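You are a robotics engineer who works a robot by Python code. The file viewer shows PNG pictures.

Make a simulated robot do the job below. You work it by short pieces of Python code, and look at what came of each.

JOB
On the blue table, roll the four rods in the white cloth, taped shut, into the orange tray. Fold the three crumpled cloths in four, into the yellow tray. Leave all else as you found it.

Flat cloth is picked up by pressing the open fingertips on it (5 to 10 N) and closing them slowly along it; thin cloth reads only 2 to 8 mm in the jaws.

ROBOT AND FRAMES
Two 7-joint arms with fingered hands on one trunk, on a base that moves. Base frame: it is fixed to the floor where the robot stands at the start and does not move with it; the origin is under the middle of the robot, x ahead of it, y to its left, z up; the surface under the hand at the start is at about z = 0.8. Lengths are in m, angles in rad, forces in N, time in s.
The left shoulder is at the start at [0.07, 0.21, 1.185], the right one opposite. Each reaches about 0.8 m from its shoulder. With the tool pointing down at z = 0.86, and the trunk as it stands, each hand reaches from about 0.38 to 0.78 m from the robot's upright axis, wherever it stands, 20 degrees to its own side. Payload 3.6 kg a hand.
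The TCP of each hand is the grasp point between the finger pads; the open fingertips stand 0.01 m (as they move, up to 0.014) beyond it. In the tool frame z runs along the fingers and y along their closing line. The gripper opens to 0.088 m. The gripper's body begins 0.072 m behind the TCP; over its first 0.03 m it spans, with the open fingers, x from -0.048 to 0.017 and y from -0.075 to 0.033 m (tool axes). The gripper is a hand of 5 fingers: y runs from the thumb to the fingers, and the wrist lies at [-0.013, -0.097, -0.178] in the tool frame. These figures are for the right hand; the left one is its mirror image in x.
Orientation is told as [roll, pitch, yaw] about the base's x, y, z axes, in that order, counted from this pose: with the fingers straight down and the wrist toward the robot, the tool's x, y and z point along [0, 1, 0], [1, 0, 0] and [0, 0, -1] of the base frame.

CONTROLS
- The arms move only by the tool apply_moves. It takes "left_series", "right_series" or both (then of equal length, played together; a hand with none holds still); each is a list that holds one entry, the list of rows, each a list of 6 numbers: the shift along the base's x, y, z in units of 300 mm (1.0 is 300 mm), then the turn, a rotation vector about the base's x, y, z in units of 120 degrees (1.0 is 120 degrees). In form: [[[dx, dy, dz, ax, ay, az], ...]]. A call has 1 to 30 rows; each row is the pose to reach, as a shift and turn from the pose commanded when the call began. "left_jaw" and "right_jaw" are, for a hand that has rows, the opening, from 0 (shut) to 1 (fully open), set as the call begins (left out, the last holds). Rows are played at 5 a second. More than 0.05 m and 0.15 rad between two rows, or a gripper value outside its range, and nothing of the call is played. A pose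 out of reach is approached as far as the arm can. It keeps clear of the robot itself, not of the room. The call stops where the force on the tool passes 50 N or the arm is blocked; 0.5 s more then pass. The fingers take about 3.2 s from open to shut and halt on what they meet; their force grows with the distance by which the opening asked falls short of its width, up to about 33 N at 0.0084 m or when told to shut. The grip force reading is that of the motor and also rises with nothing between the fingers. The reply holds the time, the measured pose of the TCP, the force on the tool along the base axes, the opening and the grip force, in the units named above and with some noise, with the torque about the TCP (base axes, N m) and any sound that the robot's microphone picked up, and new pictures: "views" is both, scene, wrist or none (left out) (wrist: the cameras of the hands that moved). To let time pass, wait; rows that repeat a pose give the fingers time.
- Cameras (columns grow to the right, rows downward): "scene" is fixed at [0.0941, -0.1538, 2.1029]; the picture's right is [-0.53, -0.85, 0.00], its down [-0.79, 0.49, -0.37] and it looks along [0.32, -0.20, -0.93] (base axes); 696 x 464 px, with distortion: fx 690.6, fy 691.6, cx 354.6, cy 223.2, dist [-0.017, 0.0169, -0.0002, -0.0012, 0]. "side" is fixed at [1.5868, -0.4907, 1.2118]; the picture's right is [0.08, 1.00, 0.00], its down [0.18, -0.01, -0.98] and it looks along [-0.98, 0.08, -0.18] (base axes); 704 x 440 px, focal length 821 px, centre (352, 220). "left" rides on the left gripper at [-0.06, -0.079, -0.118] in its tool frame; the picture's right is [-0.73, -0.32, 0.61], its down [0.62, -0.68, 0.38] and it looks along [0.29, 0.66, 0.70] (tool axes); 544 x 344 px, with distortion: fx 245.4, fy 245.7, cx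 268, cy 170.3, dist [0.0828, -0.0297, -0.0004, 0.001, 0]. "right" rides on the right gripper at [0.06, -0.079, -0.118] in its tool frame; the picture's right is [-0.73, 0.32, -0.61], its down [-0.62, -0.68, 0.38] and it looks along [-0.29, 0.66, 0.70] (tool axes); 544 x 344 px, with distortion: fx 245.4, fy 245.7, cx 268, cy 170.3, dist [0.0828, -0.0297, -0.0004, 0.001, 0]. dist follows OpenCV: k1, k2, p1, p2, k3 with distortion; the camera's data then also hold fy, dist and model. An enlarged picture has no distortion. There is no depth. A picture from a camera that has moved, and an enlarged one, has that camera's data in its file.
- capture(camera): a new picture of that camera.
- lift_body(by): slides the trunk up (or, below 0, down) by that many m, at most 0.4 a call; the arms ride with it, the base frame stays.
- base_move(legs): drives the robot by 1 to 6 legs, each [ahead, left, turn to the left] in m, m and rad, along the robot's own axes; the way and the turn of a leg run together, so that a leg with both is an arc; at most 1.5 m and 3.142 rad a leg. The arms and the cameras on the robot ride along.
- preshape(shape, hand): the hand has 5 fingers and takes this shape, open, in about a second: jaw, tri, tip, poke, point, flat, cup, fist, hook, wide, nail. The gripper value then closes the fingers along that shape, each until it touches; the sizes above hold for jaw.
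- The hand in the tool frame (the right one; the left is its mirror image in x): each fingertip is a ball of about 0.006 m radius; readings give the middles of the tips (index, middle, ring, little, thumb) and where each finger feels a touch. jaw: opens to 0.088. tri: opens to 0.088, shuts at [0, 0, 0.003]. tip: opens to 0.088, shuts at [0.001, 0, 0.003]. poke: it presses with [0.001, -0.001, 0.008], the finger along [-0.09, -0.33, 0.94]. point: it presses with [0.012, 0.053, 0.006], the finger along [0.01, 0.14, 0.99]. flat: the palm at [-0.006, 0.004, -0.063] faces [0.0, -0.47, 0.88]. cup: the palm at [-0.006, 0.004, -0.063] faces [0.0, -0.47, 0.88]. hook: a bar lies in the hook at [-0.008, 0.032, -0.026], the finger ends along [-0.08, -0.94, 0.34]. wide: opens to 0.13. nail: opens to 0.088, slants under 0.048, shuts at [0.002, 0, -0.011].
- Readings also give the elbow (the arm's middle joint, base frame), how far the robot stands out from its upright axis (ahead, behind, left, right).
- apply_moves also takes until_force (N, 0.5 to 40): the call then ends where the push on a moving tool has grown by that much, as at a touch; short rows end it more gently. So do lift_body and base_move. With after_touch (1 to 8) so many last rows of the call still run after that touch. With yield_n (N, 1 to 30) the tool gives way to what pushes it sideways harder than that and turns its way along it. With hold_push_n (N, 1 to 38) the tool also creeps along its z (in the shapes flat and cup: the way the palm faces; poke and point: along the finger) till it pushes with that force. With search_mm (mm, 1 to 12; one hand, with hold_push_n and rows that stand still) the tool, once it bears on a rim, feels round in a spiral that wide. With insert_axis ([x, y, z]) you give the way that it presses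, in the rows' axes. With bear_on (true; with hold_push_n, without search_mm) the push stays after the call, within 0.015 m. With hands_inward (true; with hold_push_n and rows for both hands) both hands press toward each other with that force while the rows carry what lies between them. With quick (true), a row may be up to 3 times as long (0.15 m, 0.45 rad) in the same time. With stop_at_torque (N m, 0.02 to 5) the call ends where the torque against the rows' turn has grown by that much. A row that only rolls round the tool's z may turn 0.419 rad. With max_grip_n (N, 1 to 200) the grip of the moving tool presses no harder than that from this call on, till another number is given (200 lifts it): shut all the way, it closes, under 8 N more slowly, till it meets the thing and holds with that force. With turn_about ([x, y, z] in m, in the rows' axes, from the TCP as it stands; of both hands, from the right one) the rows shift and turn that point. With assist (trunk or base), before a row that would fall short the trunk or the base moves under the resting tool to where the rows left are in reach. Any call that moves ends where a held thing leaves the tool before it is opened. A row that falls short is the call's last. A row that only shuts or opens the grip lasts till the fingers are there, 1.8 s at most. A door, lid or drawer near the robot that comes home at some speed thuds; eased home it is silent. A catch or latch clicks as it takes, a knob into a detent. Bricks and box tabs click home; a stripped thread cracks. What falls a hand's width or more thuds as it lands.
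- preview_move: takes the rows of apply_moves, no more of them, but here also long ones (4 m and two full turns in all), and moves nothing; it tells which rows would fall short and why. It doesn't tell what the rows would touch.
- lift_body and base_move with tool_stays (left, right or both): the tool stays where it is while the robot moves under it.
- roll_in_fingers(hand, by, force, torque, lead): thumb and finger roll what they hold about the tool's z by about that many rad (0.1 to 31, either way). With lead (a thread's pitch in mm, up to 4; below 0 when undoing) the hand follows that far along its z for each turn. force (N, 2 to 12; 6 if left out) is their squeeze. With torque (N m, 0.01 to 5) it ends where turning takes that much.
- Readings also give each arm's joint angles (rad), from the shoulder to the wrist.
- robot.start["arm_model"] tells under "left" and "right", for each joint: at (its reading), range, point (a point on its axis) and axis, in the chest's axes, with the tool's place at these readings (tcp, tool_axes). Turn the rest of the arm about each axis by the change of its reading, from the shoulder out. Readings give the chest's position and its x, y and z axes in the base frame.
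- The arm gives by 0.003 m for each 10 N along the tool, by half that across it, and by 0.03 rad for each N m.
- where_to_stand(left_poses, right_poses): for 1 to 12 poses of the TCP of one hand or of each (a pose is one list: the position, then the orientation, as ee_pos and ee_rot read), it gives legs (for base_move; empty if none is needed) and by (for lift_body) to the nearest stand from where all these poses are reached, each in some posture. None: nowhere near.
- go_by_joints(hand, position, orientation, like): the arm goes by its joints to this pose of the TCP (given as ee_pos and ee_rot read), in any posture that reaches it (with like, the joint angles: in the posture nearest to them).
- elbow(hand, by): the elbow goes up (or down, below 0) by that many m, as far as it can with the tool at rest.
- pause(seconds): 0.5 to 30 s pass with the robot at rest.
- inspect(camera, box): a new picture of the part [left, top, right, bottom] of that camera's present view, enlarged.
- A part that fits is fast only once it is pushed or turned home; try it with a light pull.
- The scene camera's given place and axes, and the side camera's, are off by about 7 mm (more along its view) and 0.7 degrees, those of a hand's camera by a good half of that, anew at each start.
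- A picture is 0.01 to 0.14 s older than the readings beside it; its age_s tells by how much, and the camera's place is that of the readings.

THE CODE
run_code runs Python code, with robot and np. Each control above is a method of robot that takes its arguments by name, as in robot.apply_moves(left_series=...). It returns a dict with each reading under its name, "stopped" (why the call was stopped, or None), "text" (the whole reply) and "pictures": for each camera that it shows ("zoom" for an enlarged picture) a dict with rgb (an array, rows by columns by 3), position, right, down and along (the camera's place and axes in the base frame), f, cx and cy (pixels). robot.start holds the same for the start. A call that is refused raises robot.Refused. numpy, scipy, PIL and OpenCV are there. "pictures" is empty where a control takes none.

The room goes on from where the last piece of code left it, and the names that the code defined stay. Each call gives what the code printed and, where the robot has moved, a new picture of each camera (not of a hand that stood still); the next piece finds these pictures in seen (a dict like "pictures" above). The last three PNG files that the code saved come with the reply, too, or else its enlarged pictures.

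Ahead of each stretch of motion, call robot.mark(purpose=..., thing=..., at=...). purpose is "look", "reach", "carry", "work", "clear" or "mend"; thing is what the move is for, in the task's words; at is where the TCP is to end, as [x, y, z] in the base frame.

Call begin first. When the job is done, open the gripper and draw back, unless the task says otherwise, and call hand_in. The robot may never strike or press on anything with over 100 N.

Request:
begin()

```text
The code runs in /workdir/runs/start0.
clock: 0.0
left_ee_pos: [0.5633, -0.1106, 1.2001]
left_ee_rot: [0.0, 0.002, 0.0]
left_ft_force: [0.0, 0.0, 0.0]
left_ft_torque: [0.0, 0.0, 0.0]
left_finger_gap: 0.0877
left_grip_force: 0.0
left_shape: jaw
left_fingertips: [[-0.0049, 0.0493, 0.0018], [0.0101, 0.0507, 0.003], [0.0232, 0.0492, -0.0011], [0.0359, 0.0482, -0.0158], [-0.0003, -0.0498, 0.0005]]
left_joint angles: [2.311, -0.119, -2.019, 1.138, 1.864, -1.199, 1.18]
left_elbow: [0.301, 0.148, 1.378]
right_ee_pos: [0.348, -0.419, 1.1004]
right_ee_rot: [0.002, 0.002, 0.002]
right_ft_force: [0.0, 0.0, 0.0]
right_ft_torque: [0.0, 0.0, 0.0]
right_finger_gap: 0.0877
right_grip_force: 0.0
right_shape: jaw
right_fingertips: [[0.0055, 0.0489, 0.0022], [-0.0091, 0.0496, 0.0025], [-0.023, 0.0497, -0.0009], [-0.036, 0.0482, -0.0156], [-0.0001, -0.0505, 0.0016]]
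right_joint angles: [-1.112, 1.216, 1.593, 2.297, 1.518, -1.414, 0.375]
right_elbow: [-0.001, -0.508, 1.15]
trunk travel left (down, up): [-0.72, 0.22]
robot x, y, heading: [0.0037, 0.0031, -0.0]
stands out: [0.63, 0.27, 0.27, 0.57]
chest position: [0.0023, -0.0024, 1.1844]
chest axes: [[1.0, 0.0, -0.0019], [0.0, 1.0, 0.002], [0.0019, -0.002, 1.0]]
at 0 s; pictures: scene, right, left, side
```

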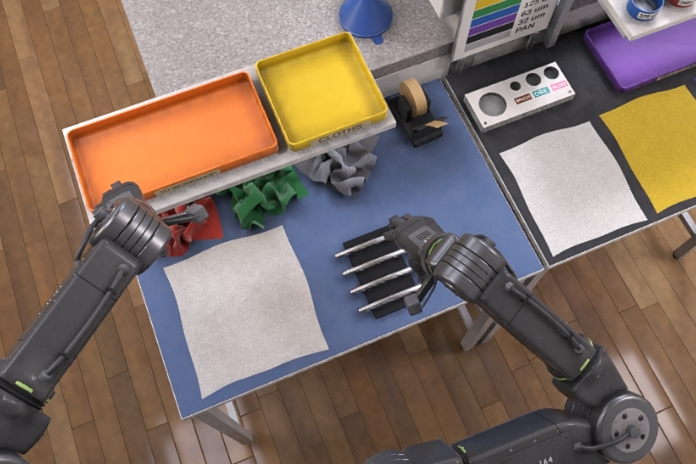

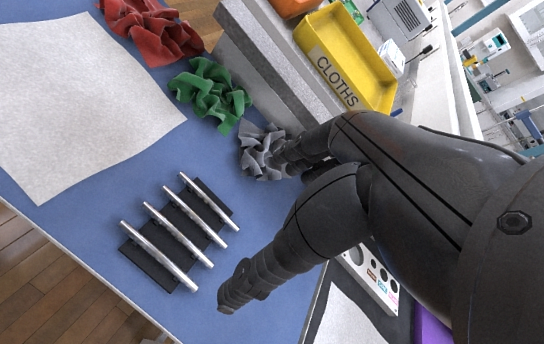

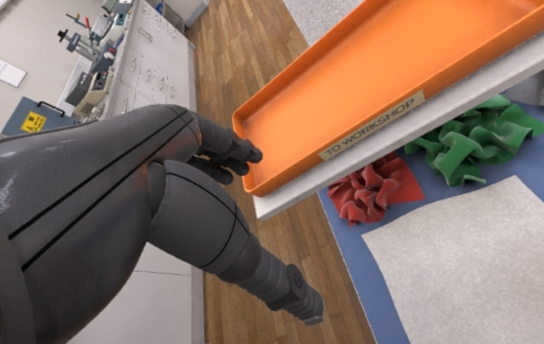

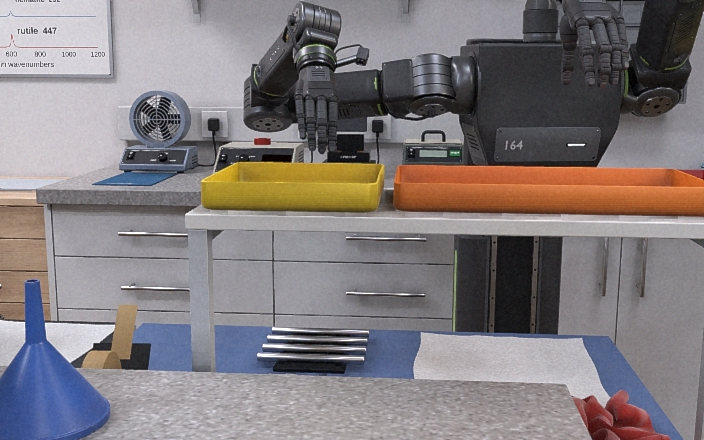

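```python
import numpy as np, cv2, json
from PIL import Image
print(robot.start.keys())
for k,v in robot.start['pictures'].items():
    print(k,{a:b for a,b in v.items() if a!='rgb'})
print(robot.start['arm_model'])
r=robot.inspect(camera='scene',box=[130,170,400,420]); 
Image.fromarray(r['pictures']['zoom']['rgb']).save('a.png')
print({a:b for a,b in r['pictures']['zoom'].items() if a!='rgb'}, r['pictures']['zoom']['rgb'].shape)
r=robot.inspect(camera='scene',box=[350,50,490,170]); 
Image.fromarray(r['pictures']['zoom']['rgb']).save('b.png')
r=robot.inspect(camera='side',box=[40,280,240,420]); 
Image.fromarray(r['pictures']['zoom']['rgb']).save('c.png')
```

```text
dict_keys(['stopped', 'text', 'clock', 'left_ee_pos', 'left_ee_rot', 'left_ft_force', 'left_ft_torque', 'left_finger_gap', 'left_grip_force', 'left_shape', 'left_fingertips', 'left_joint angles', 'left_elbow', 'right_ee_pos', 'right_ee_rot', 'right_ft_force', 'right_ft_torque', 'right_finger_gap', 'right_grip_force', 'right_shape', 'right_fingertips', 'right_joint angles', 'right_elbow', 'trunk travel left (down, up)', 'robot x, y, heading', 'stands out', 'chest position', 'chest axes', 'pictures', 'arm_model'])
scene {'position': array([ 0.0941, -0.1538,  2.1029]), 'right': array([-0.5295, -0.8483,  0.    ]), 'down': array([-0.7873,  0.4914, -0.3723]), 'along': array([ 0.3159, -0.1972, -0.9281]), 'f': 690.6, 'cx': 354.6, 'cy': 223.2, 'fy': 691.6, 'dist': array([-0.017 ,  0.0169, -0.0002, -0.0012,  0.    ]), 'model': 'radial', 'age_s': 0.061}
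right {'position': array([ 0.2694, -0.3604,  1.2187]), 'right': array([ 0.3235, -0.7268,  0.6058]), 'down': array([-0.6816, -0.6232, -0.3836]), 'along': array([ 0.6563, -0.2888, -0.697 ]), 'f': 245.4, 'cx': 268.0, 'cy': 170.3, 'fy': 245.7, 'dist': array([ 0.0828, -0.0297, -0.0004,  0.001 ,  0.    ]), 'model': 'radial', 'age_s': 0.024}
left {'position': array([ 0.4833, -0.1707,  1.3175]), 'right': array([-0.3244, -0.7253, -0.6072]), 'down': array([-0.6809,  0.6246, -0.3824]), 'along': array([ 0.6566,  0.2894, -0.6965]), 'f': 245.4, 'cx': 268.0, 'cy': 170.3, 'fy': 245.7, 'dist': array([ 0.0828, -0.0297, -0.0004,  0.001 ,  0.    ]), 'model': 'radial', 'age_s': 0.024}
side {'position': array([ 1.5868, -0.4907,  1.2118]), 'right': array([0.0838, 0.9965, 0.    ]), 'down': array([ 0.1758, -0.0148, -0.9843]), 'along': array([-0.9809,  0.0825, -0.1764]), 'f': 821.1, 'cx': 352.0, 'cy': 220.0, 'age_s': 0.055}
{'left': {'at': [2.31064, -0.11886, -2.019, 1.13726, 1.86436, -1.19974, 1.18054], 'range': [[-1.15192, 2.96706], [-0.40143, 2.56563], [-2.56563, 2.56563], [0.03491, 2.51327], [-2.86234, 2.86234], [-1.41372, 1.41372], [-3.00197, 3.00197]], 'point': [[0.0677, 0.1448, 0.0], [0.0677, 0.2127, -0.0002], [0.1351, 0.2019, 0.0616], [0.2986, 0.1507, 0.1944], [0.362, 0.0782, 0.2102], [0.4614, -0.0925, 0.1959], [0.4946, -0.0927, 0.1521]], 'axis': [[0.0, -1.0, 0.002], [-0.6756, 0.0015, 0.7373], [-0.7321, 0.1172, -0.6711], [0.6468, 0.429, -0.6306], [-0.5017, 0.8621, 0.0719], [-0.7371, -0.3825, -0.5572], [-0.6039, 0.0027, 0.797]], 'slides': [False, False, False, False, False, False, False], 'tcp': [0.5587, -0.1058, 0.0184], 'tool_axes': [[-0.0001, 1.0, -0.0035], [1.0, 0.0001, 0.0027], [0.0027, -0.0035, -1.0]]}, 'right': {'at': [-1.11143, 1.21597, 1.59349, 2.29738, 1.51774, -1.41337, 0.37507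], 'range': [[-1.15192, 2.96706], [-0.40143, 2.56563], [-2.56563, 2.56563], [0.03491, 2.51327], [-2.86234, 2.86234], [-1.41372, 1.41372], [-3.00197, 3.00197]], 'point': [[0.0677, -0.14, 0.0006], [0.0677, -0.2079, 0.0007], [0.0391, -0.2942, -0.0134], [-0.0035, -0.5057, -0.0334], [0.0828, -0.4989, 0.0117], [0.2464, -0.4268, 0.0967], [0.2797, -0.4269, 0.0529]], 'axis': [[0.0, -1.0, 0.002], [-0.4451, 0.0018, 0.8955], [-0.3111, -0.938, -0.1527], [-0.4641, 0.0097, 0.8857], [0.8266, 0.3642, 0.4291], [0.2934, -0.9295, 0.2237], [0.6039, -0.0012, -0.7971]], 'slides': [False, False, False, False, False, False, False], 'tcp': [0.3438, -0.4145, -0.0809], 'tool_axes': [[-0.0015, 1.0, -0.0027], [1.0, 0.0015, 0.0026], [0.0026, -0.0027, -1.0]]}}
{'position': array([ 0.0941, -0.1538,  2.1029]), 'right': array([-0.5295, -0.8483,  0.    ]), 'down': array([-0.7873,  0.4914, -0.3723]), 'along': array([ 0.3159, -0.1972, -0.9281]), 'f': 1270.0, 'cx': 512.8, 'cy': 97.6, 'age_s': 0.061} (460, 696, 3)
at 0 s; pictures: a.png, b.png, c.png
```

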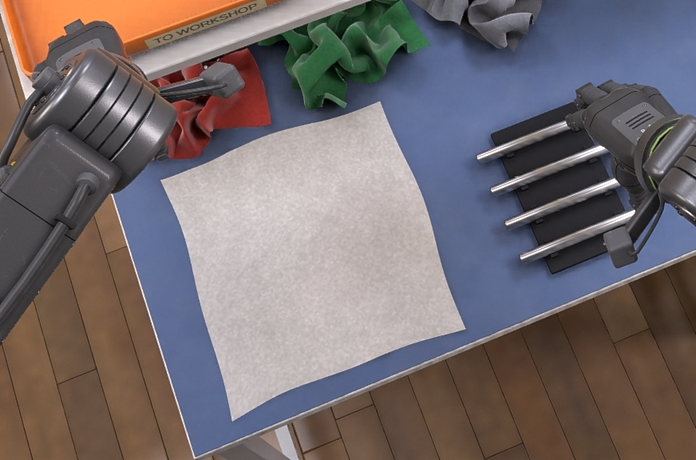

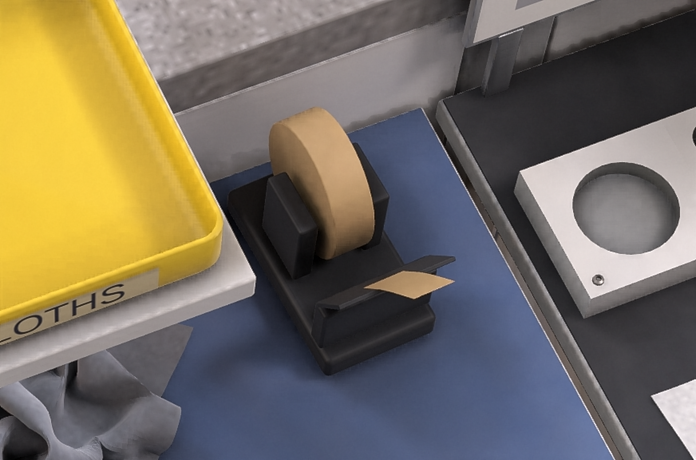

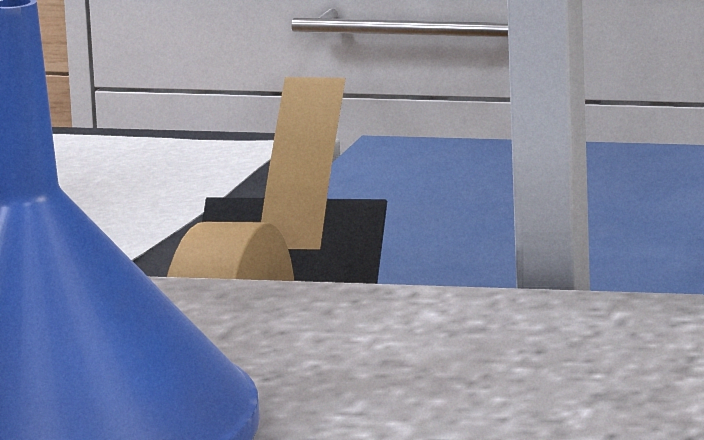

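```python
from scipy.spatial.transform import Rotation as Rot
np.set_printoptions(precision=4,suppress=True,linewidth=160)
def ray(cam,u,v):
    f=cam['f']; fy=cam.get('fy',f)
    K=np.array([[f,0,cam['cx']],[0,fy,cam['cy']],[0,0,1.]])
    if 'dist' in cam:
        p=cv2.undistortPoints(np.array([[[u,v]]],float),K,np.array(cam['dist'],float))[0,0]
    else: p=[(u-cam['cx'])/f,(v-cam['cy'])/fy]
    d=p[0]*np.array(cam['right'])+p[1]*np.array(cam['down'])+np.array(cam['along'])
    return np.array(cam['position'],float),d/np.linalg.norm(d)
def onz(cam,u,v,z):
    o,d=ray(cam,u,v); return o+d*(z-o[2])/d[2]
def proj(cam,P):
    P=np.atleast_2d(np.array(P,float))-np.array(cam['position'])
    Q=np.stack([P@np.array(cam['right']),P@np.array(cam['down']),P@np.array(cam['along'])],1)
    f=cam['f']; fy=cam.get('fy',f)
    K=np.array([[f,0,cam['cx']],[0,fy,cam['cy']],[0,0,1.]])
    out,_=cv2.projectPoints(Q.reshape(-1,1,3),np.zeros(3),np.zeros(3),K,np.array(cam.get('dist',np.zeros(5)),float))
    return out.reshape(-1,2)
def tri(*obs):
    A=np.zeros((3,3));b=np.zeros(3);R=[]
    for c,u,v in obs:
        o,d=ray(c,u,v); M=np.eye(3)-np.outer(d,d); A+=M;b+=M@o;R.append((o,M))
    p=np.linalg.solve(A,b)
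    return p,[round(float(np.linalg.norm(M@(p-o))),4) for o,M in R]
def zoom(cam,box,name=None):
    z=robot.inspect(camera=cam,box=[int(b) for b in box])['pictures']['zoom']
    if name: Image.fromarray(z['rgb']).save(name)
    return z
S0=robot.start['pictures']
z1=zoom('right',[90,140,260,310],'a.png')
z2=zoom('scene',[320,200,450,330],'b.png')
z3=zoom('side',[240,305,390,390],'c.png')
```

```text
at 0 s; pictures: a.png, b.png, c.png
```

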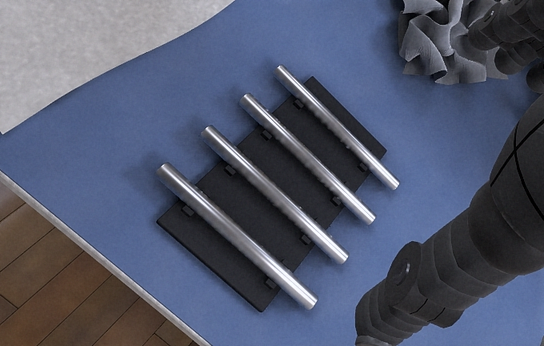

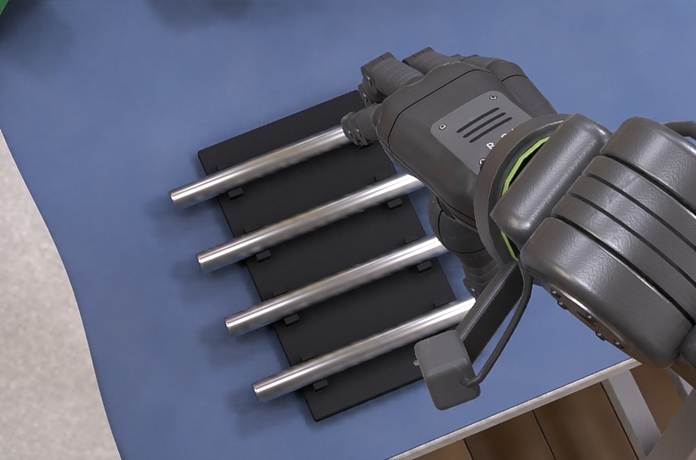

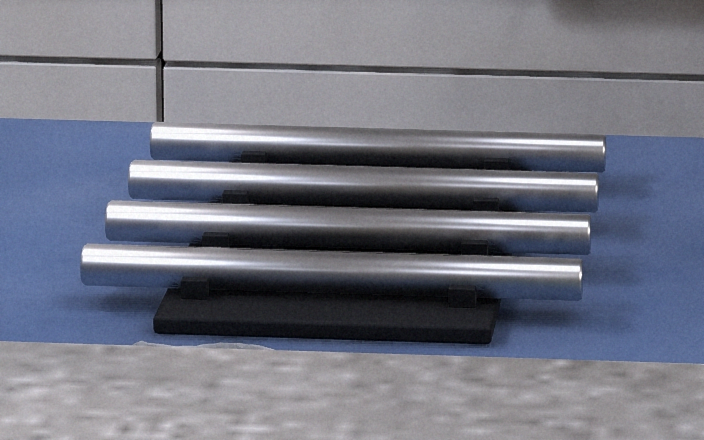

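```python
sl=[(175,199),(202,262),(229,326),(258,392)]
dl=[(582,279),(591,234),(599,192),(605,152)]
dr=[(81,264),(106,218),(129,177),(150,139)]
rl=[(281,71),(246,98),(208,132),(163,170)]
rr=[(395,185),(370,219),(342,258),(310,304)]
for i in range(4):
    print('L',tri((z2,*sl[i]),(z3,*dl[i]),(z1,*rl[i])), tri((z2,*sl[i]),(z3,*dl[i]))[0],tri((z2,*sl[i]),(z1,*rl[i]))[0],'R',tri((z3,*dr[i]),(z1,*rr[i])))
sc=S0['scene'];sd=S0['side'];rc=S0['right'];lc=S0['left']
# white cloth corners
print('cloth NR',tri((sc,328,349),(rc,38,206),(sd,421,333)))
print('cloth FR',tri((sc,283,225),(rc,187,120),(lc,515,175)))
print('cloth FL',tri((sc,163,267),(rc,87,11),(lc,361,235)))
print('cloth NL',tri((sc,202,398),(sd,582,339)))
for n,(u,v) in dict(tNL=(182,418),tNR=(544,269),tFR=(441,78),c1=(328,349),c2=(283,225),c3=(163,267),c4=(202,398)).items():
    print(n,onz(sc,u,v,0.8))
za=zoom('scene',[40,20,400,250],'a.png')
zb=zoom('side',[170,140,450,260],'b.png')
zc=zoom('left',[220,60,544,260],'c.png')
```

```text
L (array([ 0.4968, -0.374 ,  0.8159]), [0.0151, 0.0081, 0.0084]) [ 0.4915 -0.3708  0.8129] [ 0.496  -0.3697  0.8186] R (array([ 0.4791, -0.5266,  0.8177]), [0.0047, 0.0047])
L (array([ 0.4578, -0.3669,  0.816 ]), [0.0146, 0.0086, 0.0079]) [ 0.4521 -0.3641  0.8132] [ 0.4605 -0.3631  0.81  ] R (array([ 0.4393, -0.5197,  0.8182]), [0.0051, 0.0051])
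L (array([ 0.4185, -0.3606,  0.8157]), [0.0149, 0.0084, 0.008]) [ 0.413  -0.3575  0.8134] [ 0.4311 -0.3596  0.7773] R (array([ 0.3998, -0.5131,  0.8182]), [0.0052, 0.0052])
L (array([ 0.3789, -0.3543,  0.8156]), [0.0148, 0.0088, 0.0079]) [ 0.3732 -0.3513  0.8137] [ 0.4001 -0.3558  0.7335] R (array([ 0.3596, -0.507 ,  0.8179]), [0.0051, 0.0051])
cloth NR (array([ 0.3503, -0.2667,  0.8033]), [0.0154, 0.008, 0.0102])
cloth FR (array([ 0.6112, -0.3172,  0.8121]), [0.0138, 0.0061, 0.0081])
cloth FL (array([ 0.667 , -0.0696,  0.7959]), [0.0124, 0.0063, 0.0086])
cloth NL (array([ 0.388 , -0.0175,  0.8021]), [0.0102, 0.0102])
tNL [0.3794 0.04   0.8   ]
tNR [ 0.2556 -0.6977  0.8   ]
tFR [ 0.7304 -0.7775  0.8   ]
c1 [ 0.3466 -0.2521  0.8   ]
c2 [ 0.6112 -0.3052  0.8   ]
c3 [ 0.6594 -0.0588  0.8   ]
c4 [ 0.392  -0.0076  0.8   ]
at 0 s; pictures: a.png, b.png, c.png
```

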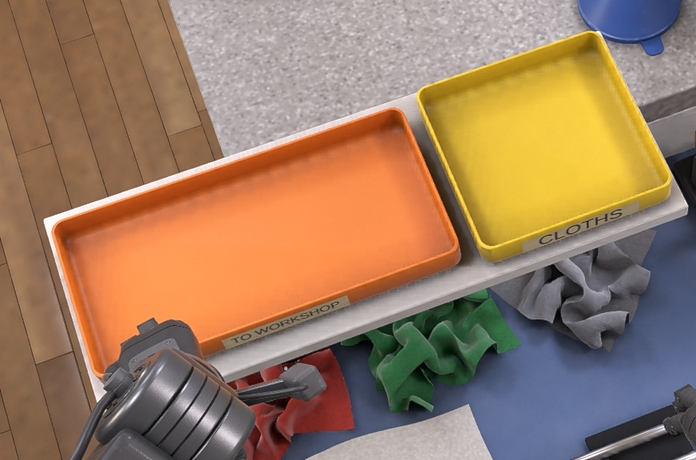

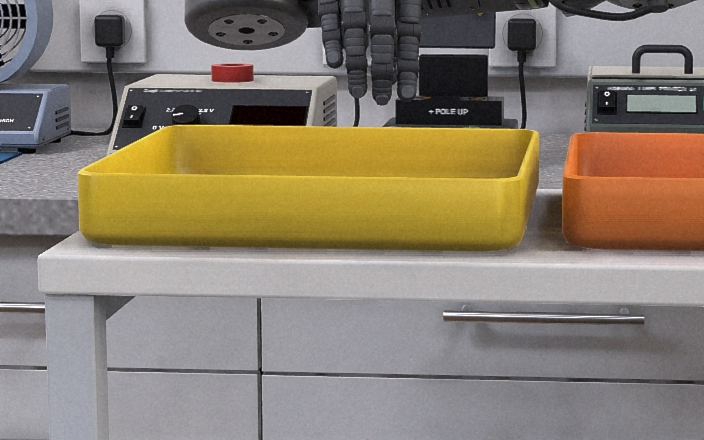

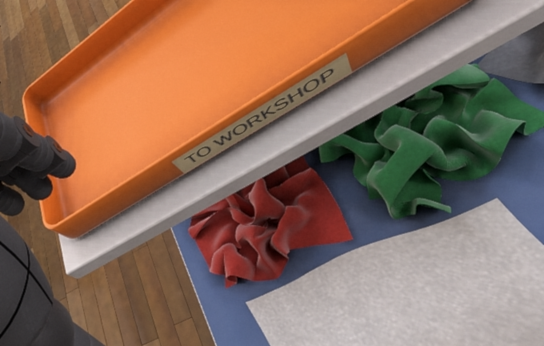

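```python
import time,datetime,os
print(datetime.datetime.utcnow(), os.cpu_count())
from PIL import ImageDraw
def crops(cam,pts,half=14,out=200,name=None):
    # enlarged crops about pixel guesses; returns cams
    cams=[];tiles=[]
    for (u,v) in pts:
        z=zoom(cam,[u-45,v-30,u+45,v+30]); 
        base=CUR[cam]; o,d=ray(base,u,v); c=proj(z,o+d)[0]
        s=z['f']/base['f']
        M=np.array([[out/(2*half*s),0,0],[0,out/(2*half*s),0]]);M[:,2]=out/2-M[0,0]*c
        t=cv2.warpAffine(z['rgb'],M,(out,out),flags=cv2.INTER_CUBIC)
        zz=dict(z);zz['f']=z['f']*M[0,0];zz['cx']=z['cx']*M[0,0]+M[0,2];zz['cy']=z['cy']*M[0,0]+M[1,2];zz['rgb']=t
        cams.append(zz);t=t.copy()
        for k in range(0,out,20):
            t[k,:4]=(255,0,0);t[:4,k]=(255,0,0)
        t[out//2,out//2-4:out//2+5]=(255,0,0);t[out//2-4:out//2+5,out//2]=(255,0,0)
        tiles.append(t)
    while len(tiles)%5: tiles.append(np.zeros_like(tiles[0]))
    im=np.vstack([np.hstack(tiles[i:i+5]) for i in range(0,len(tiles),5)])
    if name: Image.fromarray(im).save(name)
    return cams
CUR=dict(S0)
cs=crops('scene',[(328,349),(283,225),(163,267),(202,398),(182,418),(544,269),(441,78),(63,131),(396,122),(376,319),(343,243),(221,238),(377,154),(310,195),(447,123)],half=10,name='a.png')
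cr=crops('right',[(38,206),(187,120),(87,11),(167,294),(118,249),(197,177),(234,213),(331,281),(204,49),(248,106)],half=10,name='b.png')
cd=crops('side',[(421,333),(582,339),(609,336),(143,324),(186,215),(273,369),(345,371),(121,304),(138,305),(150,343)],half=10,name='c.png')
```

```text
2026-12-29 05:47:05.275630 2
Traceback (most recent call last):
  File "code4", line 26, in <module>
    cr=crops('right',[(38,206),(187,120),(87,11),(167,294),(118,249),(197,177),(234,213),(331,281),(204,49),(248,106)],half=10,name='b.png')
  File "code4", line 9, in crops
    z=zoom(cam,[u-45,v-30,u+45,v+30]);
  File "code2", line 28, in zoom
    z=robot.inspect(camera=cam,box=[int(b) for b in box])['pictures']['zoom']
      ~~~~~~~~~~~~~^^^^^^^^^^^^^^^^^^^^^^^^^^^^^^^^^^^^^^
Refused: -7 is not a number from 0 to 544
at 0 s; pictures: a.png
```

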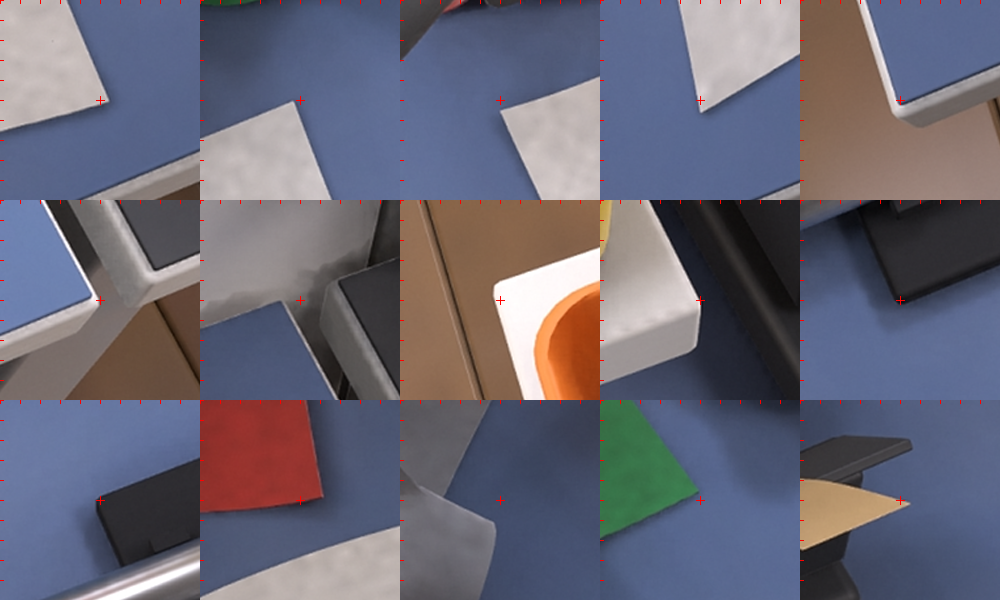

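```python
SZ=dict(scene=(696,464),side=(704,440),left=(544,344),right=(544,344))
def zoom(cam,box,name=None):
    W,H=SZ[cam]; b=[int(max(0,box[0])),int(max(0,box[1])),int(min(W,box[2])),int(min(H,box[3]))]
    z=robot.inspect(camera=cam,box=b)['pictures']['zoom']
    if name: Image.fromarray(z['rgb']).save(name)
    return z
cr=crops('right',[(38,206),(187,120),(87,11),(167,294),(118,249),(197,177),(240,218),(331,281),(204,49),(252,102)],half=10,name='a.png')
cd=crops('side',[(421,333),(582,339),(609,336),(143,324),(186,215),(273,369),(345,371),(121,304),(138,305),(150,343)],half=10,name='b.png')
cl=crops('left',[(515,175),(361,235),(257,218),(424,198),(253,197),(486,182),(320,155),(421,92),(425,101),(324,162)],half=10,name='c.png')
```

```text
at 0 s; pictures: a.png, b.png, c.png
```

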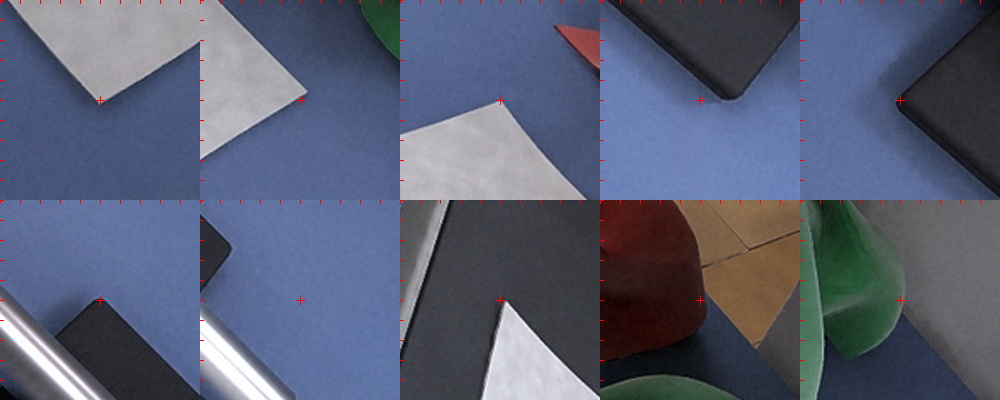

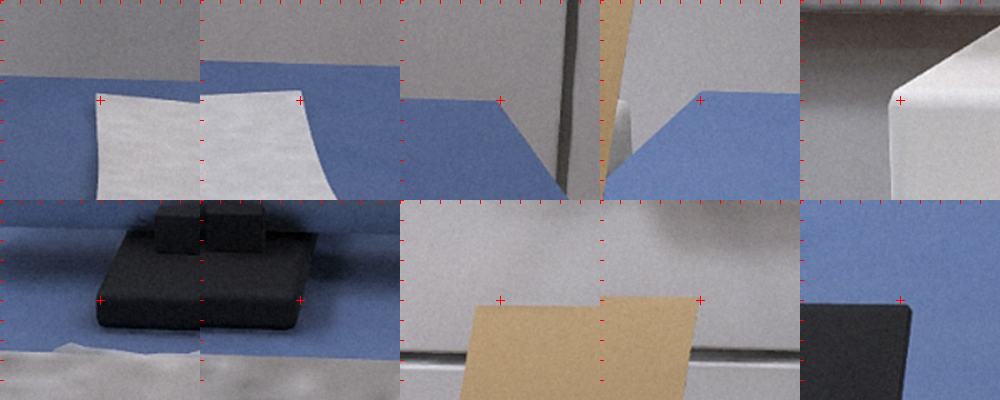

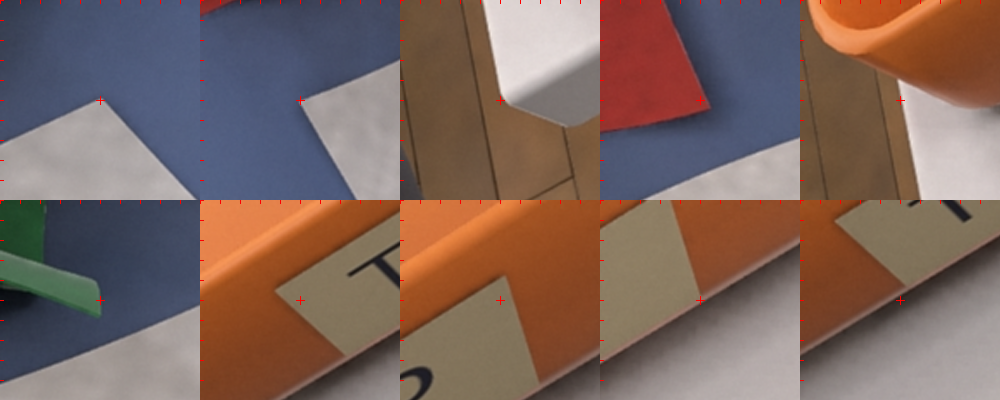

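```python
from scipy.optimize import least_squares
COR={k:np.zeros(6) for k in SZ}
def fix(cam,name,c=None):
    c=COR[name] if c is None else c
    R=np.stack([cam['right'],cam['down'],cam['along']],1).astype(float)
    U,_,Vt=np.linalg.svd(R);R=U@Vt
    R2=R@Rot.from_rotvec(c[:3]).as_matrix()
    o=dict(cam);o['right'],o['down'],o['along']=R2.T;o['position']=np.array(cam['position'])+R@c[3:]
    return o
OBS={
'cNR':[('scene',cs[0],108,101),('right',cr[0],100,103),('side',cd[0],96,94)],
'cFR':[('scene',cs[1],94,101),('right',cr[1],107,93),('left',cl[0],101,99)],
'cFL':[('scene',cs[2],100,111),('right',cr[2],100,100),('left',cl[1],100,102)],
'cNL':[('scene',cs[3],101,112),('side',cd[1],101,91)],
'tNL':[('scene',cs[4],99,104),('side',cd[2],99,101)],
'tNR':[('scene',cs[5],92,96),('side',cd[3],100,91)],
'red':[('scene',cs[11],123,97),('left',cl[3],110,107)],
'rkNL':[('scene',cs[9],98,98),('right',cr[4],101,102)],
'rkFL':[('scene',cs[10],97,100),('right',cr[5],100,98),('side',cd[6],99,99)],
'tapeR':[('scene',cs[14],110,103),('side',cd[7],76,105)],
'lab1':[('scene',za,222,343),('left',cl[6],75,91)],
'lab2':[('scene',za,348,296),('left',cl[7],105,76)],
'yFL':[('scene',za,419,91),('side',zb,519,177)],
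'yFR':[('scene',za,596,32),('side',zb,81,172)],
}
for i in range(4):
    OBS['rodL%d'%i]=[('scene',z2,*sl[i]),('side',z3,*dl[i]),('right',z1,*rl[i])]
    OBS['rodR%d'%i]=[('side',z3,*dr[i]),('right',z1,*rr[i])]
ZP={k:(0.802,0.004) for k in ['cNR','cFR','cFL','cNL']}
SAME=[['cNR','cFR','cFL','cNL'],['tNL','tNR'],['yFL','yFR'],['lab1','lab2'],['rodL%d'%i for i in range(4)]+['rodR%d'%i for i in range(4)]]
def BA():
    names=list(SZ);keys=list(OBS)
    P0=np.array([tri(*[(fix(c,n),u,v) for n,c,u,v in OBS[k]])[0] for k in keys])
    def res(x):
        C={n:x[6*i:6*i+6] for i,n in enumerate(names)};P=x[24:].reshape(-1,3);r=[]
        for n in names:
            s=1 if n in('scene','side') else .55
            r+=list(C[n][:3]/(np.radians(.5)*s))+list(C[n][3:]/(np.array([.005,.005,.008])*s))
        for k,p in zip(keys,P):
            for n,c,u,v in OBS[k]:
                o,d=ray(fix(c,n,C[n]),u,v);e=(p-o)-d*((p-o)@d); r+=list(e/(0.0012 if k[:3] in('rod','yFL','yFR') else 0.0007))
            if k in ZP: r.append((p[2]-ZP[k][0])/ZP[k][1])
        for g in SAME:
            zs=np.array([P[keys.index(k)][2] for k in g]); r+=list((zs-zs.mean())/0.0007)
        return np.array(r)
    s=least_squares(res,np.r_[np.concatenate([COR[n] for n in names]),P0.ravel()],x_scale=0.01)
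    for i,n in enumerate(names): COR[n]=s.x[6*i:6*i+6]; print(n,np.degrees(COR[n][:3]),COR[n][3:]*1000)
    print('cost',s.cost)
    return dict(zip(keys,s.x[24:].reshape(-1,3)))
PT=BA()
for k in PT: print(k,PT[k],tri(*[(fix(c,n),u,v) for n,c,u,v in OBS[k]])[1])
```

```text
scene [ 0.5339  0.4008 -0.1124] [ 1.8849 -4.9994 -0.5828]
side [-0.1228  0.279  -0.2561] [-1.8517  2.3936 -0.1329]
left [ 0.0008 -0.2822 -0.1673] [0.4804 2.0476 4.3848]
right [-0.24    0.0678 -0.123 ] [ 0.271  -0.3024 -3.2419]
cost 14.508252889972997
cNR [ 0.3539 -0.2723  0.8027] [0.0003, 0.0001, 0.0004]
cFR [ 0.6207 -0.3234  0.8027] [0.0004, 0.0001, 0.0003]
cFL [ 0.6658 -0.0763  0.8027] [0.0003, 0.0002, 0.0001]
cNL [ 0.3981 -0.0256  0.8024] [0.0002, 0.0002]
tNL [0.3873 0.0218 0.8007] [0.0001, 0.0001]
tNR [ 0.2659 -0.7187  0.8006] [0.0003, 0.0003]
red [ 0.6589 -0.2084  0.8058] [0.0001, 0.0001]
rkNL [ 0.3563 -0.3796  0.8017] [0.0003, 0.0003]
rkFL [ 0.5224 -0.4065  0.806 ] [0.0003, 0.0003, 0.0002]
tapeR [ 0.588  -0.692   0.9247] [0.0, 0.0]
lab1 [ 0.6583 -0.1392  1.0975] [0.0005, 0.0005]
lab2 [ 0.6414 -0.2479  1.0973] [0.0001, 0.0001]
yFL [ 0.7889 -0.398   1.1007] [0.0005, 0.0005]
yFR [ 0.7608 -0.5692  1.1005] [0.0007, 0.0007]
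rodL0 [ 0.5027 -0.3796  0.8134] [0.0005, 0.0014, 0.0018]
rodR0 [ 0.479  -0.5259  0.8134] [0.0007, 0.0007]
rodL1 [ 0.4632 -0.3723  0.8134] [0.0005, 0.001, 0.0007]
rodR1 [ 0.4389 -0.5189  0.8134] [0.001, 0.001]
rodL2 [ 0.4235 -0.3659  0.8134] [0.0001, 0.0013, 0.0013]
rodR2 [ 0.3989 -0.5122  0.8134] [0.0011, 0.0011]
rodL3 [ 0.3835 -0.3594  0.8134] [0.0002, 0.0011, 0.0009]
rodR3 [ 0.3583 -0.5059  0.8132] [0.0009, 0.0009]
at 0 s; pictures: none, as the robot has not moved
```

```python
TH=np.arctan2(-(PT['tNL'][0]-PT['tNR'][0]),PT['tNL'][1]-PT['tNR'][1]); print(np.degrees(TH))
RT=Rot.from_euler('z',TH).as_matrix()
B=lambda p:RT@np.array(p,float)   # table -> base
T=lambda p:RT.T@np.array(p,float)
for k in PT: print(k,T(PT[k]))
def Z(cam,box,name=None): return fix(zoom(cam,box,name),cam)
def ortho(cam,u0,u1,v0,v1,z,ppm=2000,name=None,grid=0.02,lab=True):
    us=np.arange(u1,u0,-1/ppm);vs=np.arange(v1,v0,-1/ppm)
    V,U=np.meshgrid(vs,us);P=np.stack([U,V,np.full_like(U,z)],-1).reshape(-1,3)@RT.T
    Q=P-cam['position'];x=Q@cam['right'];y=Q@cam['down'];w=Q@cam['along'];x=x/w;y=y/w
    if 'dist' in cam:
        k1,k2,p1,p2,k3=cam['dist'];r2=x*x+y*y;g=1+k1*r2+k2*r2*r2
        x,y=x*g+2*p1*x*y+p2*(r2+2*x*x),y*g+p1*(r2+2*y*y)+2*p2*x*y; x[r2>2.6]=1e3
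    x[w<=0]=1e3
    mx=(x*cam['f']+cam['cx']).reshape(U.shape).astype(np.float32);my=(y*cam.get('fy',cam['f'])+cam['cy']).reshape(U.shape).astype(np.float32)
    im=cv2.remap(cam['rgb'],mx,my,cv2.INTER_CUBIC); raw=im.copy()
    if grid:
        for u in np.arange(np.ceil(u0/grid)*grid,u1,grid):
            r=int(round((u1-u)*ppm))
            for v in np.arange(np.ceil(v0/grid)*grid,v1,grid):
                c=int(round((v1-v)*ppm)); cv2.circle(im,(c,r),1,(255,0,255),-1)
            if lab: cv2.putText(im,'%d'%round(u*1000),(1,r+4),0,0.38,(255,255,0),1,cv2.LINE_AA)
        for i,v in enumerate(np.arange(np.ceil(v0/grid)*grid,v1,grid)):
            c=int(round((v1-v)*ppm))
            if lab: cv2.putText(im,'%d'%round(v*1000),(c-14,11+11*(i%2)),0,0.38,(255,255,0),1,cv2.LINE_AA)
    if name: Image.fromarray(im).save(name)
    return im if grid else raw
def ZT(cam,u0,u1,v0,v1,z):
    base=fix(robot.capture(camera=cam)['pictures'][cam],cam)
    p=proj(base,[B([u,v,z]) for u in(u0,u1) for v in(v0,v1)])
    return Z(cam,[p[:,0].min()-2,p[:,1].min()-2,p[:,0].max()+2,p[:,1].max()+2])
def top(u0,u1,v0,v1,z=0.803,ppm=2000,name='a.png',cam='scene',grid=0.02):
    c=ZT(cam,u0,u1,v0,v1,z); ortho(c,u0,u1,v0,v1,z,ppm,name,grid); return c
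top(0.34,0.9,-0.72,0.12,0.803,1300,'a.png',grid=0.05)
top(0.62,0.9,-0.52,0.12,1.1005,1600,'b.png',grid=0.02)
ortho(fix(S0['right'],'right'),0.34,0.95,-0.72,0.12,0.803,1200,'c.png',0.05);
for nm,o in dict(shelfFR=[(fix(cd[4],'side'),92,95)],shelfNR=[(fix(cs[8],'scene'),99,105)],shelfFL=[(fix(cs[7],'scene'),95,86)],shelfNL=[(fix(cl[2],'left'),103,99)]).items():
    print(nm,[T(onz(*o[0],z)) for z in (1.06,1.07,1.08)])
```

```text
-9.310336606908416
cNR [ 0.3933 -0.2114  0.8027]
cFR [ 0.6648 -0.2187  0.8027]
cFL [0.6694 0.0324 0.8027]
cNL [0.397  0.0391 0.8024]
tNL [0.3786 0.0842 0.8007]
tNR [ 0.3786 -0.6663  0.8006]
red [ 0.6839 -0.099   0.8058]
rkNL [ 0.413  -0.317   0.8017]
rkFL [ 0.5813 -0.3166  0.806 ]
tapeR [ 0.6922 -0.5878  0.9247]
lab1 [ 0.6722 -0.0309  1.0975]
lab2 [ 0.6731 -0.1409  1.0973]
yFL [ 0.8429 -0.2651  1.1007]
yFR [ 0.8428 -0.4386  1.1005]
rodL0 [ 0.5575 -0.2933  0.8134]
rodR0 [ 0.5578 -0.4414  0.8134]
rodL1 [ 0.5173 -0.2925  0.8134]
rodR1 [ 0.5171 -0.441   0.8134]
rodL2 [ 0.4771 -0.2926  0.8134]
rodR2 [ 0.4765 -0.4409  0.8134]
rodL3 [ 0.4366 -0.2926  0.8134]
rodR3 [ 0.4354 -0.4413  0.8132]
shelfFR [array([ 0.81 , -0.467,  1.06 ]), array([ 0.8659, -0.4511,  1.07  ]), array([ 0.9219, -0.4352,  1.08  ])]
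shelfNR [array([ 0.6629, -0.453 ,  1.06  ]), array([ 0.6577, -0.45  ,  1.07  ]), array([ 0.6525, -0.447 ,  1.08  ])]
shelfFL [array([0.8706, 0.0858, 1.06  ]), array([0.8634, 0.0837, 1.07  ]), array([0.8563, 0.0815, 1.08  ])]
shelfNL [array([0.6632, 0.092 , 1.06  ]), array([0.657 , 0.0849, 1.07  ]), array([0.6507, 0.0778, 1.08  ])]
at 0 s; pictures: a.png, b.png, c.png
```

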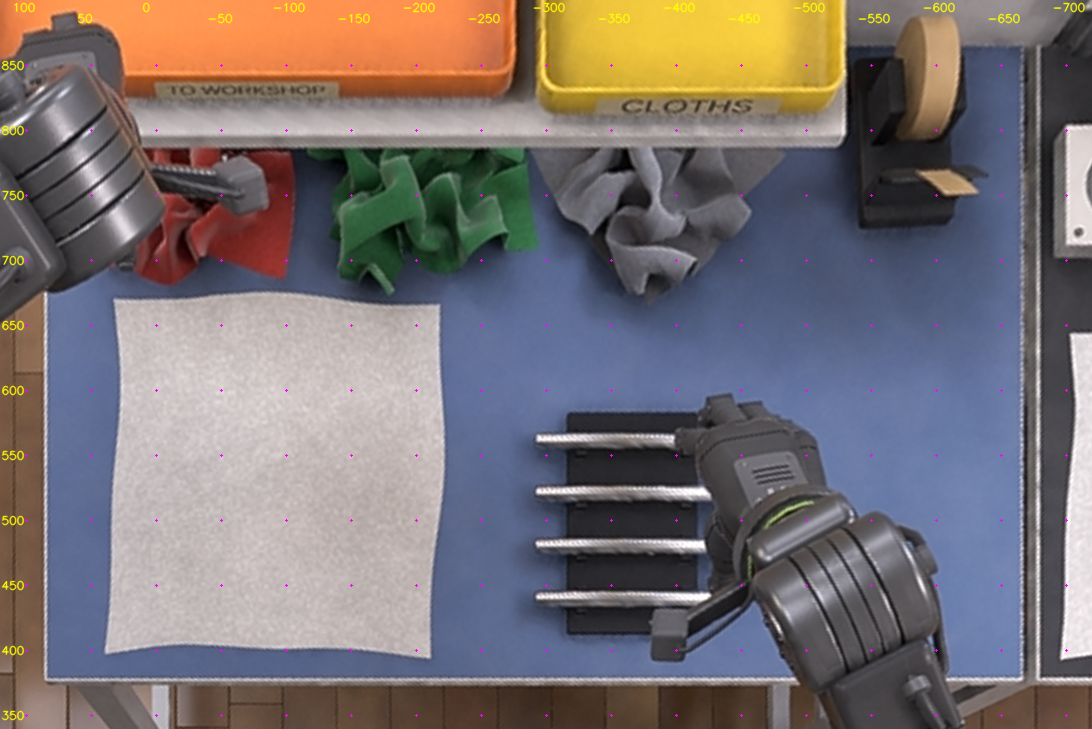

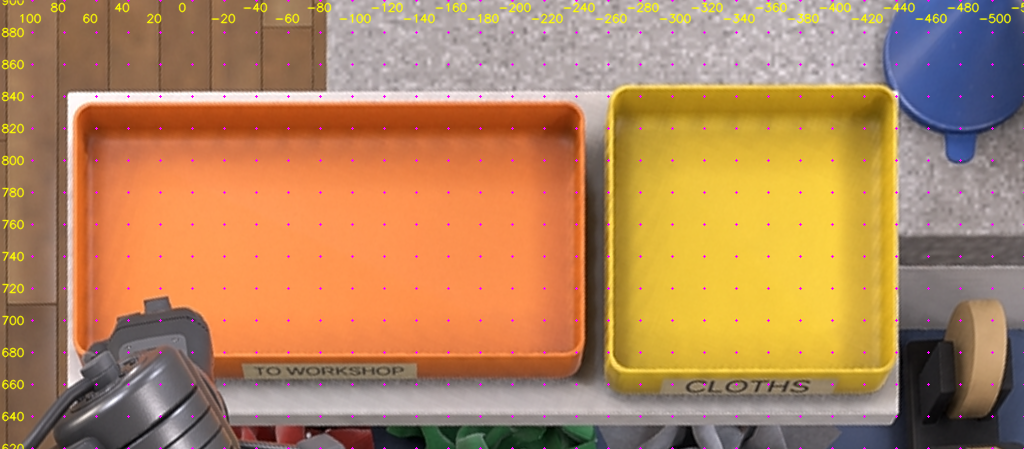

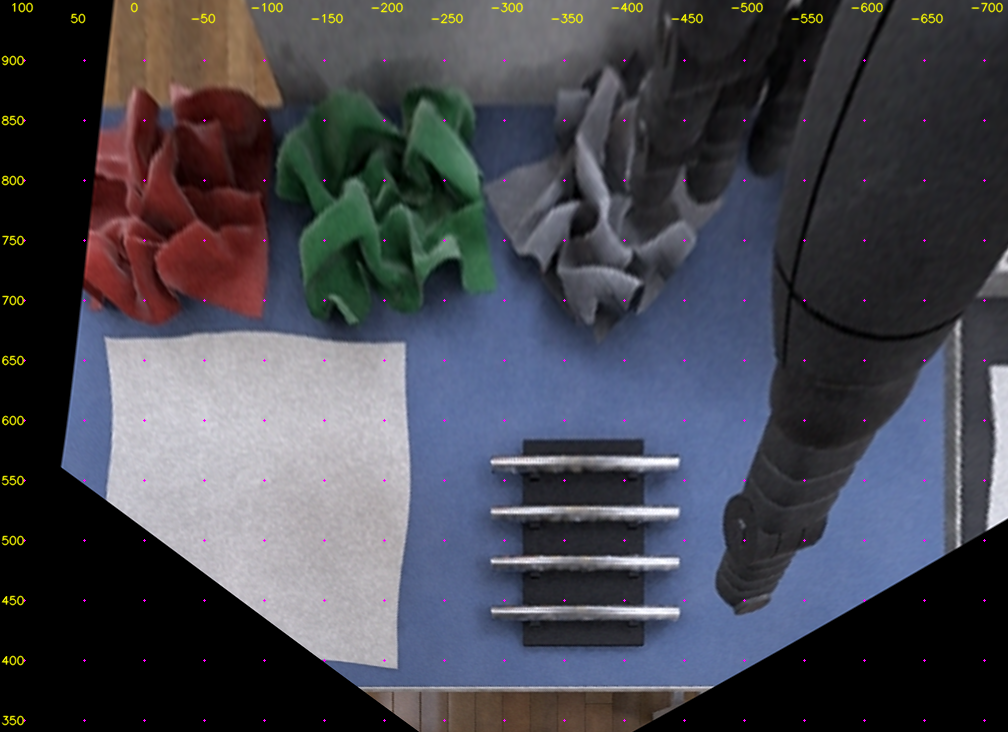

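```python
R0=np.array([[0,1,0],[1,0,0],[0,0,-1.]])
def ori(yaw=0,pitch=0,roll=0):  # degrees, in table axes -> base rotation matrix of the tool ; pitch<0: fingers point ahead
    return RT@Rot.from_euler('xyz',[roll,pitch,yaw],degrees=True).as_matrix()@R0
def rpy(R): return Rot.from_matrix(R@R0.T).as_euler('xyz')
ST=dict(robot.start)
def meas(h,s=None):
    s=s or ST
    return np.array(s[h+'_ee_pos'],float),Rot.from_euler('xyz',s[h+'_ee_rot']).as_matrix()@R0
CMD={h:meas(h) for h in('left','right')}
AM=robot.start['arm_model']
def fk(h,q,full=False):
    m=AM[h];R=np.eye(3);t=np.zeros(3);pts=[];axs=[]
    for i in range(7):
        a=np.array(m['axis'][i]);a=a/np.linalg.norm(a);p=np.array(m['point'][i])
        pts.append(R@p+t);axs.append(R@a)
        Ri=Rot.from_rotvec(a*(q[i]-m['at'][i])).as_matrix()
        t=R@(p-Ri@p)+t;R=R@Ri
    P=R@np.array(m['tcp'])+t;O=R@np.array(m['tool_axes']).T
    return (P,O,np.array(pts),np.array(axs)) if full else (P,O)
def chest(s=None):
    s=s or ST; return np.array(s['chest position']),np.array(s['chest axes']).T
def ik(h,P,R,q0,ch=None,n=60):
    c,C=ch or chest();Pt=C.T@(P-c);Rt=C.T@R;q=np.array(q0,float);rg=np.array(AM[h]['range'])
    for it in range(n):
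        p,O,pts,axs=fk(h,q,True);e=np.r_[Pt-p,0.3*Rot.from_matrix(Rt@O.T).as_rotvec()]
        if np.linalg.norm(e)<2e-4:break
        J=np.vstack([np.cross(axs,p-pts).T,0.3*axs.T]);free=np.ones(7,bool)
        for k in range(3):
            Jf=J*free;dq=Jf.T@np.linalg.solve(Jf@Jf.T+4e-4*np.eye(6),e)
            bad=((q+dq<rg[:,0])&(q<=rg[:,0]+1e-6))|((q+dq>rg[:,1])&(q>=rg[:,1]-1e-6))
            if not (bad&free).any():break
            free&=~bad
        dq*=min(1,0.4/max(1e-9,abs(dq).max()));q=np.clip(q+dq,rg[:,0],rg[:,1])
    return q,np.linalg.norm(e),(C@pts.T).T+c
for h in('left','right'):
    p,O=fk(h,ST[h+'_joint angles']);c,C=chest();print(h,C@p+c,meas(h)[0])
ch=(B([0.01,-0.10,1.1844]),RT)
tests=[('right',(0.4366,-0.367,0.815),ori()),('right',(0.557,-0.367,0.815),ori()),('right',(0.46,-0.09,0.81),ori()),('right',(0.41,-0.17,0.81),ori(20)),('left',(0.41,-0.01,0.81),ori(-20)),
('right',(0.66,-0.17,0.81),ori(20)),('right',(0.70,-0.575,0.91),ori(0,-20)),('right',(0.757,-0.35,1.09),ori(0,-10)),('right',(0.757,-0.09,1.09),ori(0,-10)),('right',(0.72,-0.10,0.81),ori(0,-15)),('right',(0.42,-0.09,0.82),ori(0,-25)),('right',(0.45,-0.22,1.12),ori(20,-20))]
for h,p,R in tests:
    q,e,pts=ik(h,B(p),R,ST[h+'_joint angles'],ch,200);print(h,p,round(e,4),q,T(pts[3]))
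```

```text
left [ 0.5609 -0.1084  1.2015] [ 0.5633 -0.1106  1.2001]
right [ 0.3458 -0.4168  1.1017] [ 0.348  -0.419   1.1004]
right (0.4366, -0.367, 0.815) 0.0001 [-1.1519  2.4307  0.1774  2.1627  0.04   -0.7609  2.3854] [ 0.3047 -0.504   1.2556]
right (0.557, -0.367, 0.815) 0.0237 [-1.1519  2.5656  0.2529  1.7952  0.2918 -0.421   2.2658] [ 0.3277 -0.4687  1.2663]
right (0.46, -0.09, 0.81) 0.1502 [-1.1519  2.5656  0.6867  2.2544  0.619  -0.8323  2.097 ] [ 0.3309 -0.4592  1.274 ]
right (0.41, -0.17, 0.81) 0.078 [-1.1519  2.5656  0.4877  2.3193  0.2613 -0.735   2.0762] [ 0.3298 -0.4633  1.27  ]
left (0.41, -0.01, 0.81) 0.0 [ 1.744   0.4106 -2.5648  2.1979  0.2306 -0.9517  2.146 ] [0.3652 0.2207 1.2101]
right (0.66, -0.17, 0.81) 0.1508 [-1.1519  2.5656  0.5947  1.7727  0.7375 -0.3282  1.5461] [ 0.3305 -0.4611  1.272 ]
right (0.7, -0.575, 0.91) 0.0611 [-1.1519  2.3258  0.3188  1.1602  1.6268  0.1334  0.6256] [ 0.3223 -0.4782  1.263 ]
right (0.757, -0.35, 1.09) 0.0201 [-1.1519  2.5656  0.9516  1.1117  1.5924 -0.6505  0.646 ] [ 0.3312 -0.4548  1.2803]
right (0.757, -0.09, 1.09) 0.1503 [-1.1519  2.5656  1.1657  1.6026  1.0782 -0.789   1.3045] [ 0.3305 -0.4522  1.2859]
right (0.72, -0.1, 0.81) 0.2346 [-1.1519  2.5656  0.6722  1.6951  0.498  -0.377   1.9828] [ 0.331  -0.459   1.2743]
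right (0.42, -0.09, 0.82) 0.1732 [-1.1519  2.5656  0.5923  2.4487  0.1522 -1.1568  2.3541] [ 0.3305 -0.4611  1.272 ]
right (0.45, -0.22, 1.12) 0.0 [-1.1479  2.0554  1.4224  2.4973  0.9376 -1.1241  1.282 ] [ 0.2329 -0.5657  1.2511]
at 0 s; pictures: none, as the robot has not moved
```

```python
def upd(r,show=True):
    global ST
    ST={k:v for k,v in r.items()}
    if show:
        s='t=%.1f stop=%s'%(r['clock'],r.get('stopped'))
        for h in('left','right'):
            p,R=meas(h);e=np.degrees(Rot.from_matrix(RT.T@R@R0.T).as_euler('xyz'))
            s+='\n  %s %s ypr %s F %s gap %.4f grip %.1f'%(h[0],T(p),np.round(e[::-1],1),np.round(T(r[h+'_ft_force']),1),r[h+'_finger_gap'],r[h+'_grip_force'])
        print(s)
    return r
robot.mark(purpose='reach',thing='rods',at=[0.32,-0.57,1.10])
r=upd(robot.base_move(legs=[[0.0,-0.1035,-0.1625]]))
print(r['text'])
CMD={h:meas(h) for h in('left','right')}
print({k:v for k,v in r['pictures']['scene'].items() if k!='rgb'})
```

```text
t=2.0 stop=None
  l [ 0.5716 -0.2104  1.2003] ypr [ 0.1  0.1 -0. ] F [-0.2  0.1 -0.4] gap 0.0877 grip 0.2
  r [ 0.3566 -0.5196  1.1008] ypr [ 0.1  0.1 -0. ] F [-0.6 -0.5 -0.2] gap 0.0877 grip 0.1
clock: 2.0
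left_ee_pos: [0.53, -0.3001, 1.2003]
left_ee_rot: [0.0, 0.002, -0.161]
left_ft_force: [-0.2, 0.1, -0.4]
left_ft_torque: [-0.02, -0.05, 0.01]
left_finger_gap: 0.0877
left_grip_force: 0.2
left_shape: jaw
left_fingertips: [[-0.0049, 0.0493, 0.0018], [0.0101, 0.0507, 0.003], [0.0232, 0.0492, -0.0011], [0.0359, 0.0482, -0.0158], [-0.0003, -0.0498, 0.0005]]
left_joint angles: [2.311, -0.117, -2.019, 1.138, 1.864, -1.201, 1.18]
left_elbow: [0.313, -0.004, 1.379]
right_ee_pos: [0.2678, -0.5704, 1.1008]
right_ee_rot: [0.0, 0.002, -0.161]
right_ft_force: [-0.7, -0.4, -0.2]
right_ft_torque: [0.05, -0.1, 0.02]
right_finger_gap: 0.0877
right_grip_force: 0.1
right_shape: jaw
right_fingertips: [[0.0055, 0.0489, 0.0022], [-0.0091, 0.0496, 0.0025], [-0.023, 0.0497, -0.0009], [-0.036, 0.0482, -0.0156], [-0.0001, -0.0505, 0.0016]]
right_joint angles: [-1.112, 1.218, 1.593, 2.297, 1.518, -1.414, 0.375]
right_elbow: [-0.091, -0.603, 1.15]
trunk travel left (down, up): [-0.72, 0.22]
robot x, y, heading: [-0.012, -0.1046, -0.16]
stands out: [0.63, 0.27, 0.27, 0.57]
chest position: [-0.0065, -0.1036, 1.1844]
chest axes: [[0.987, -0.1609, -0.002], [0.1609, 0.987, 0.001], [0.0018, -0.0014, 1.0]]
{'position': array([ 0.0941, -0.1538,  2.1029]), 'right': array([-0.5295, -0.8483,  0.    ]), 'down': array([-0.7873,  0.4914, -0.3723]), 'along': array([ 0.3159, -0.1972, -0.9281]), 'f': 690.6, 'cx': 354.6, 'cy': 223.2, 'fy': 691.6, 'dist': array([-0.017 ,  0.0169, -0.0002, -0.0012,  0.    ]), 'model': 'radial', 'age_s': 0.056}
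at 2 s; pictures: scene, right, left, side
```

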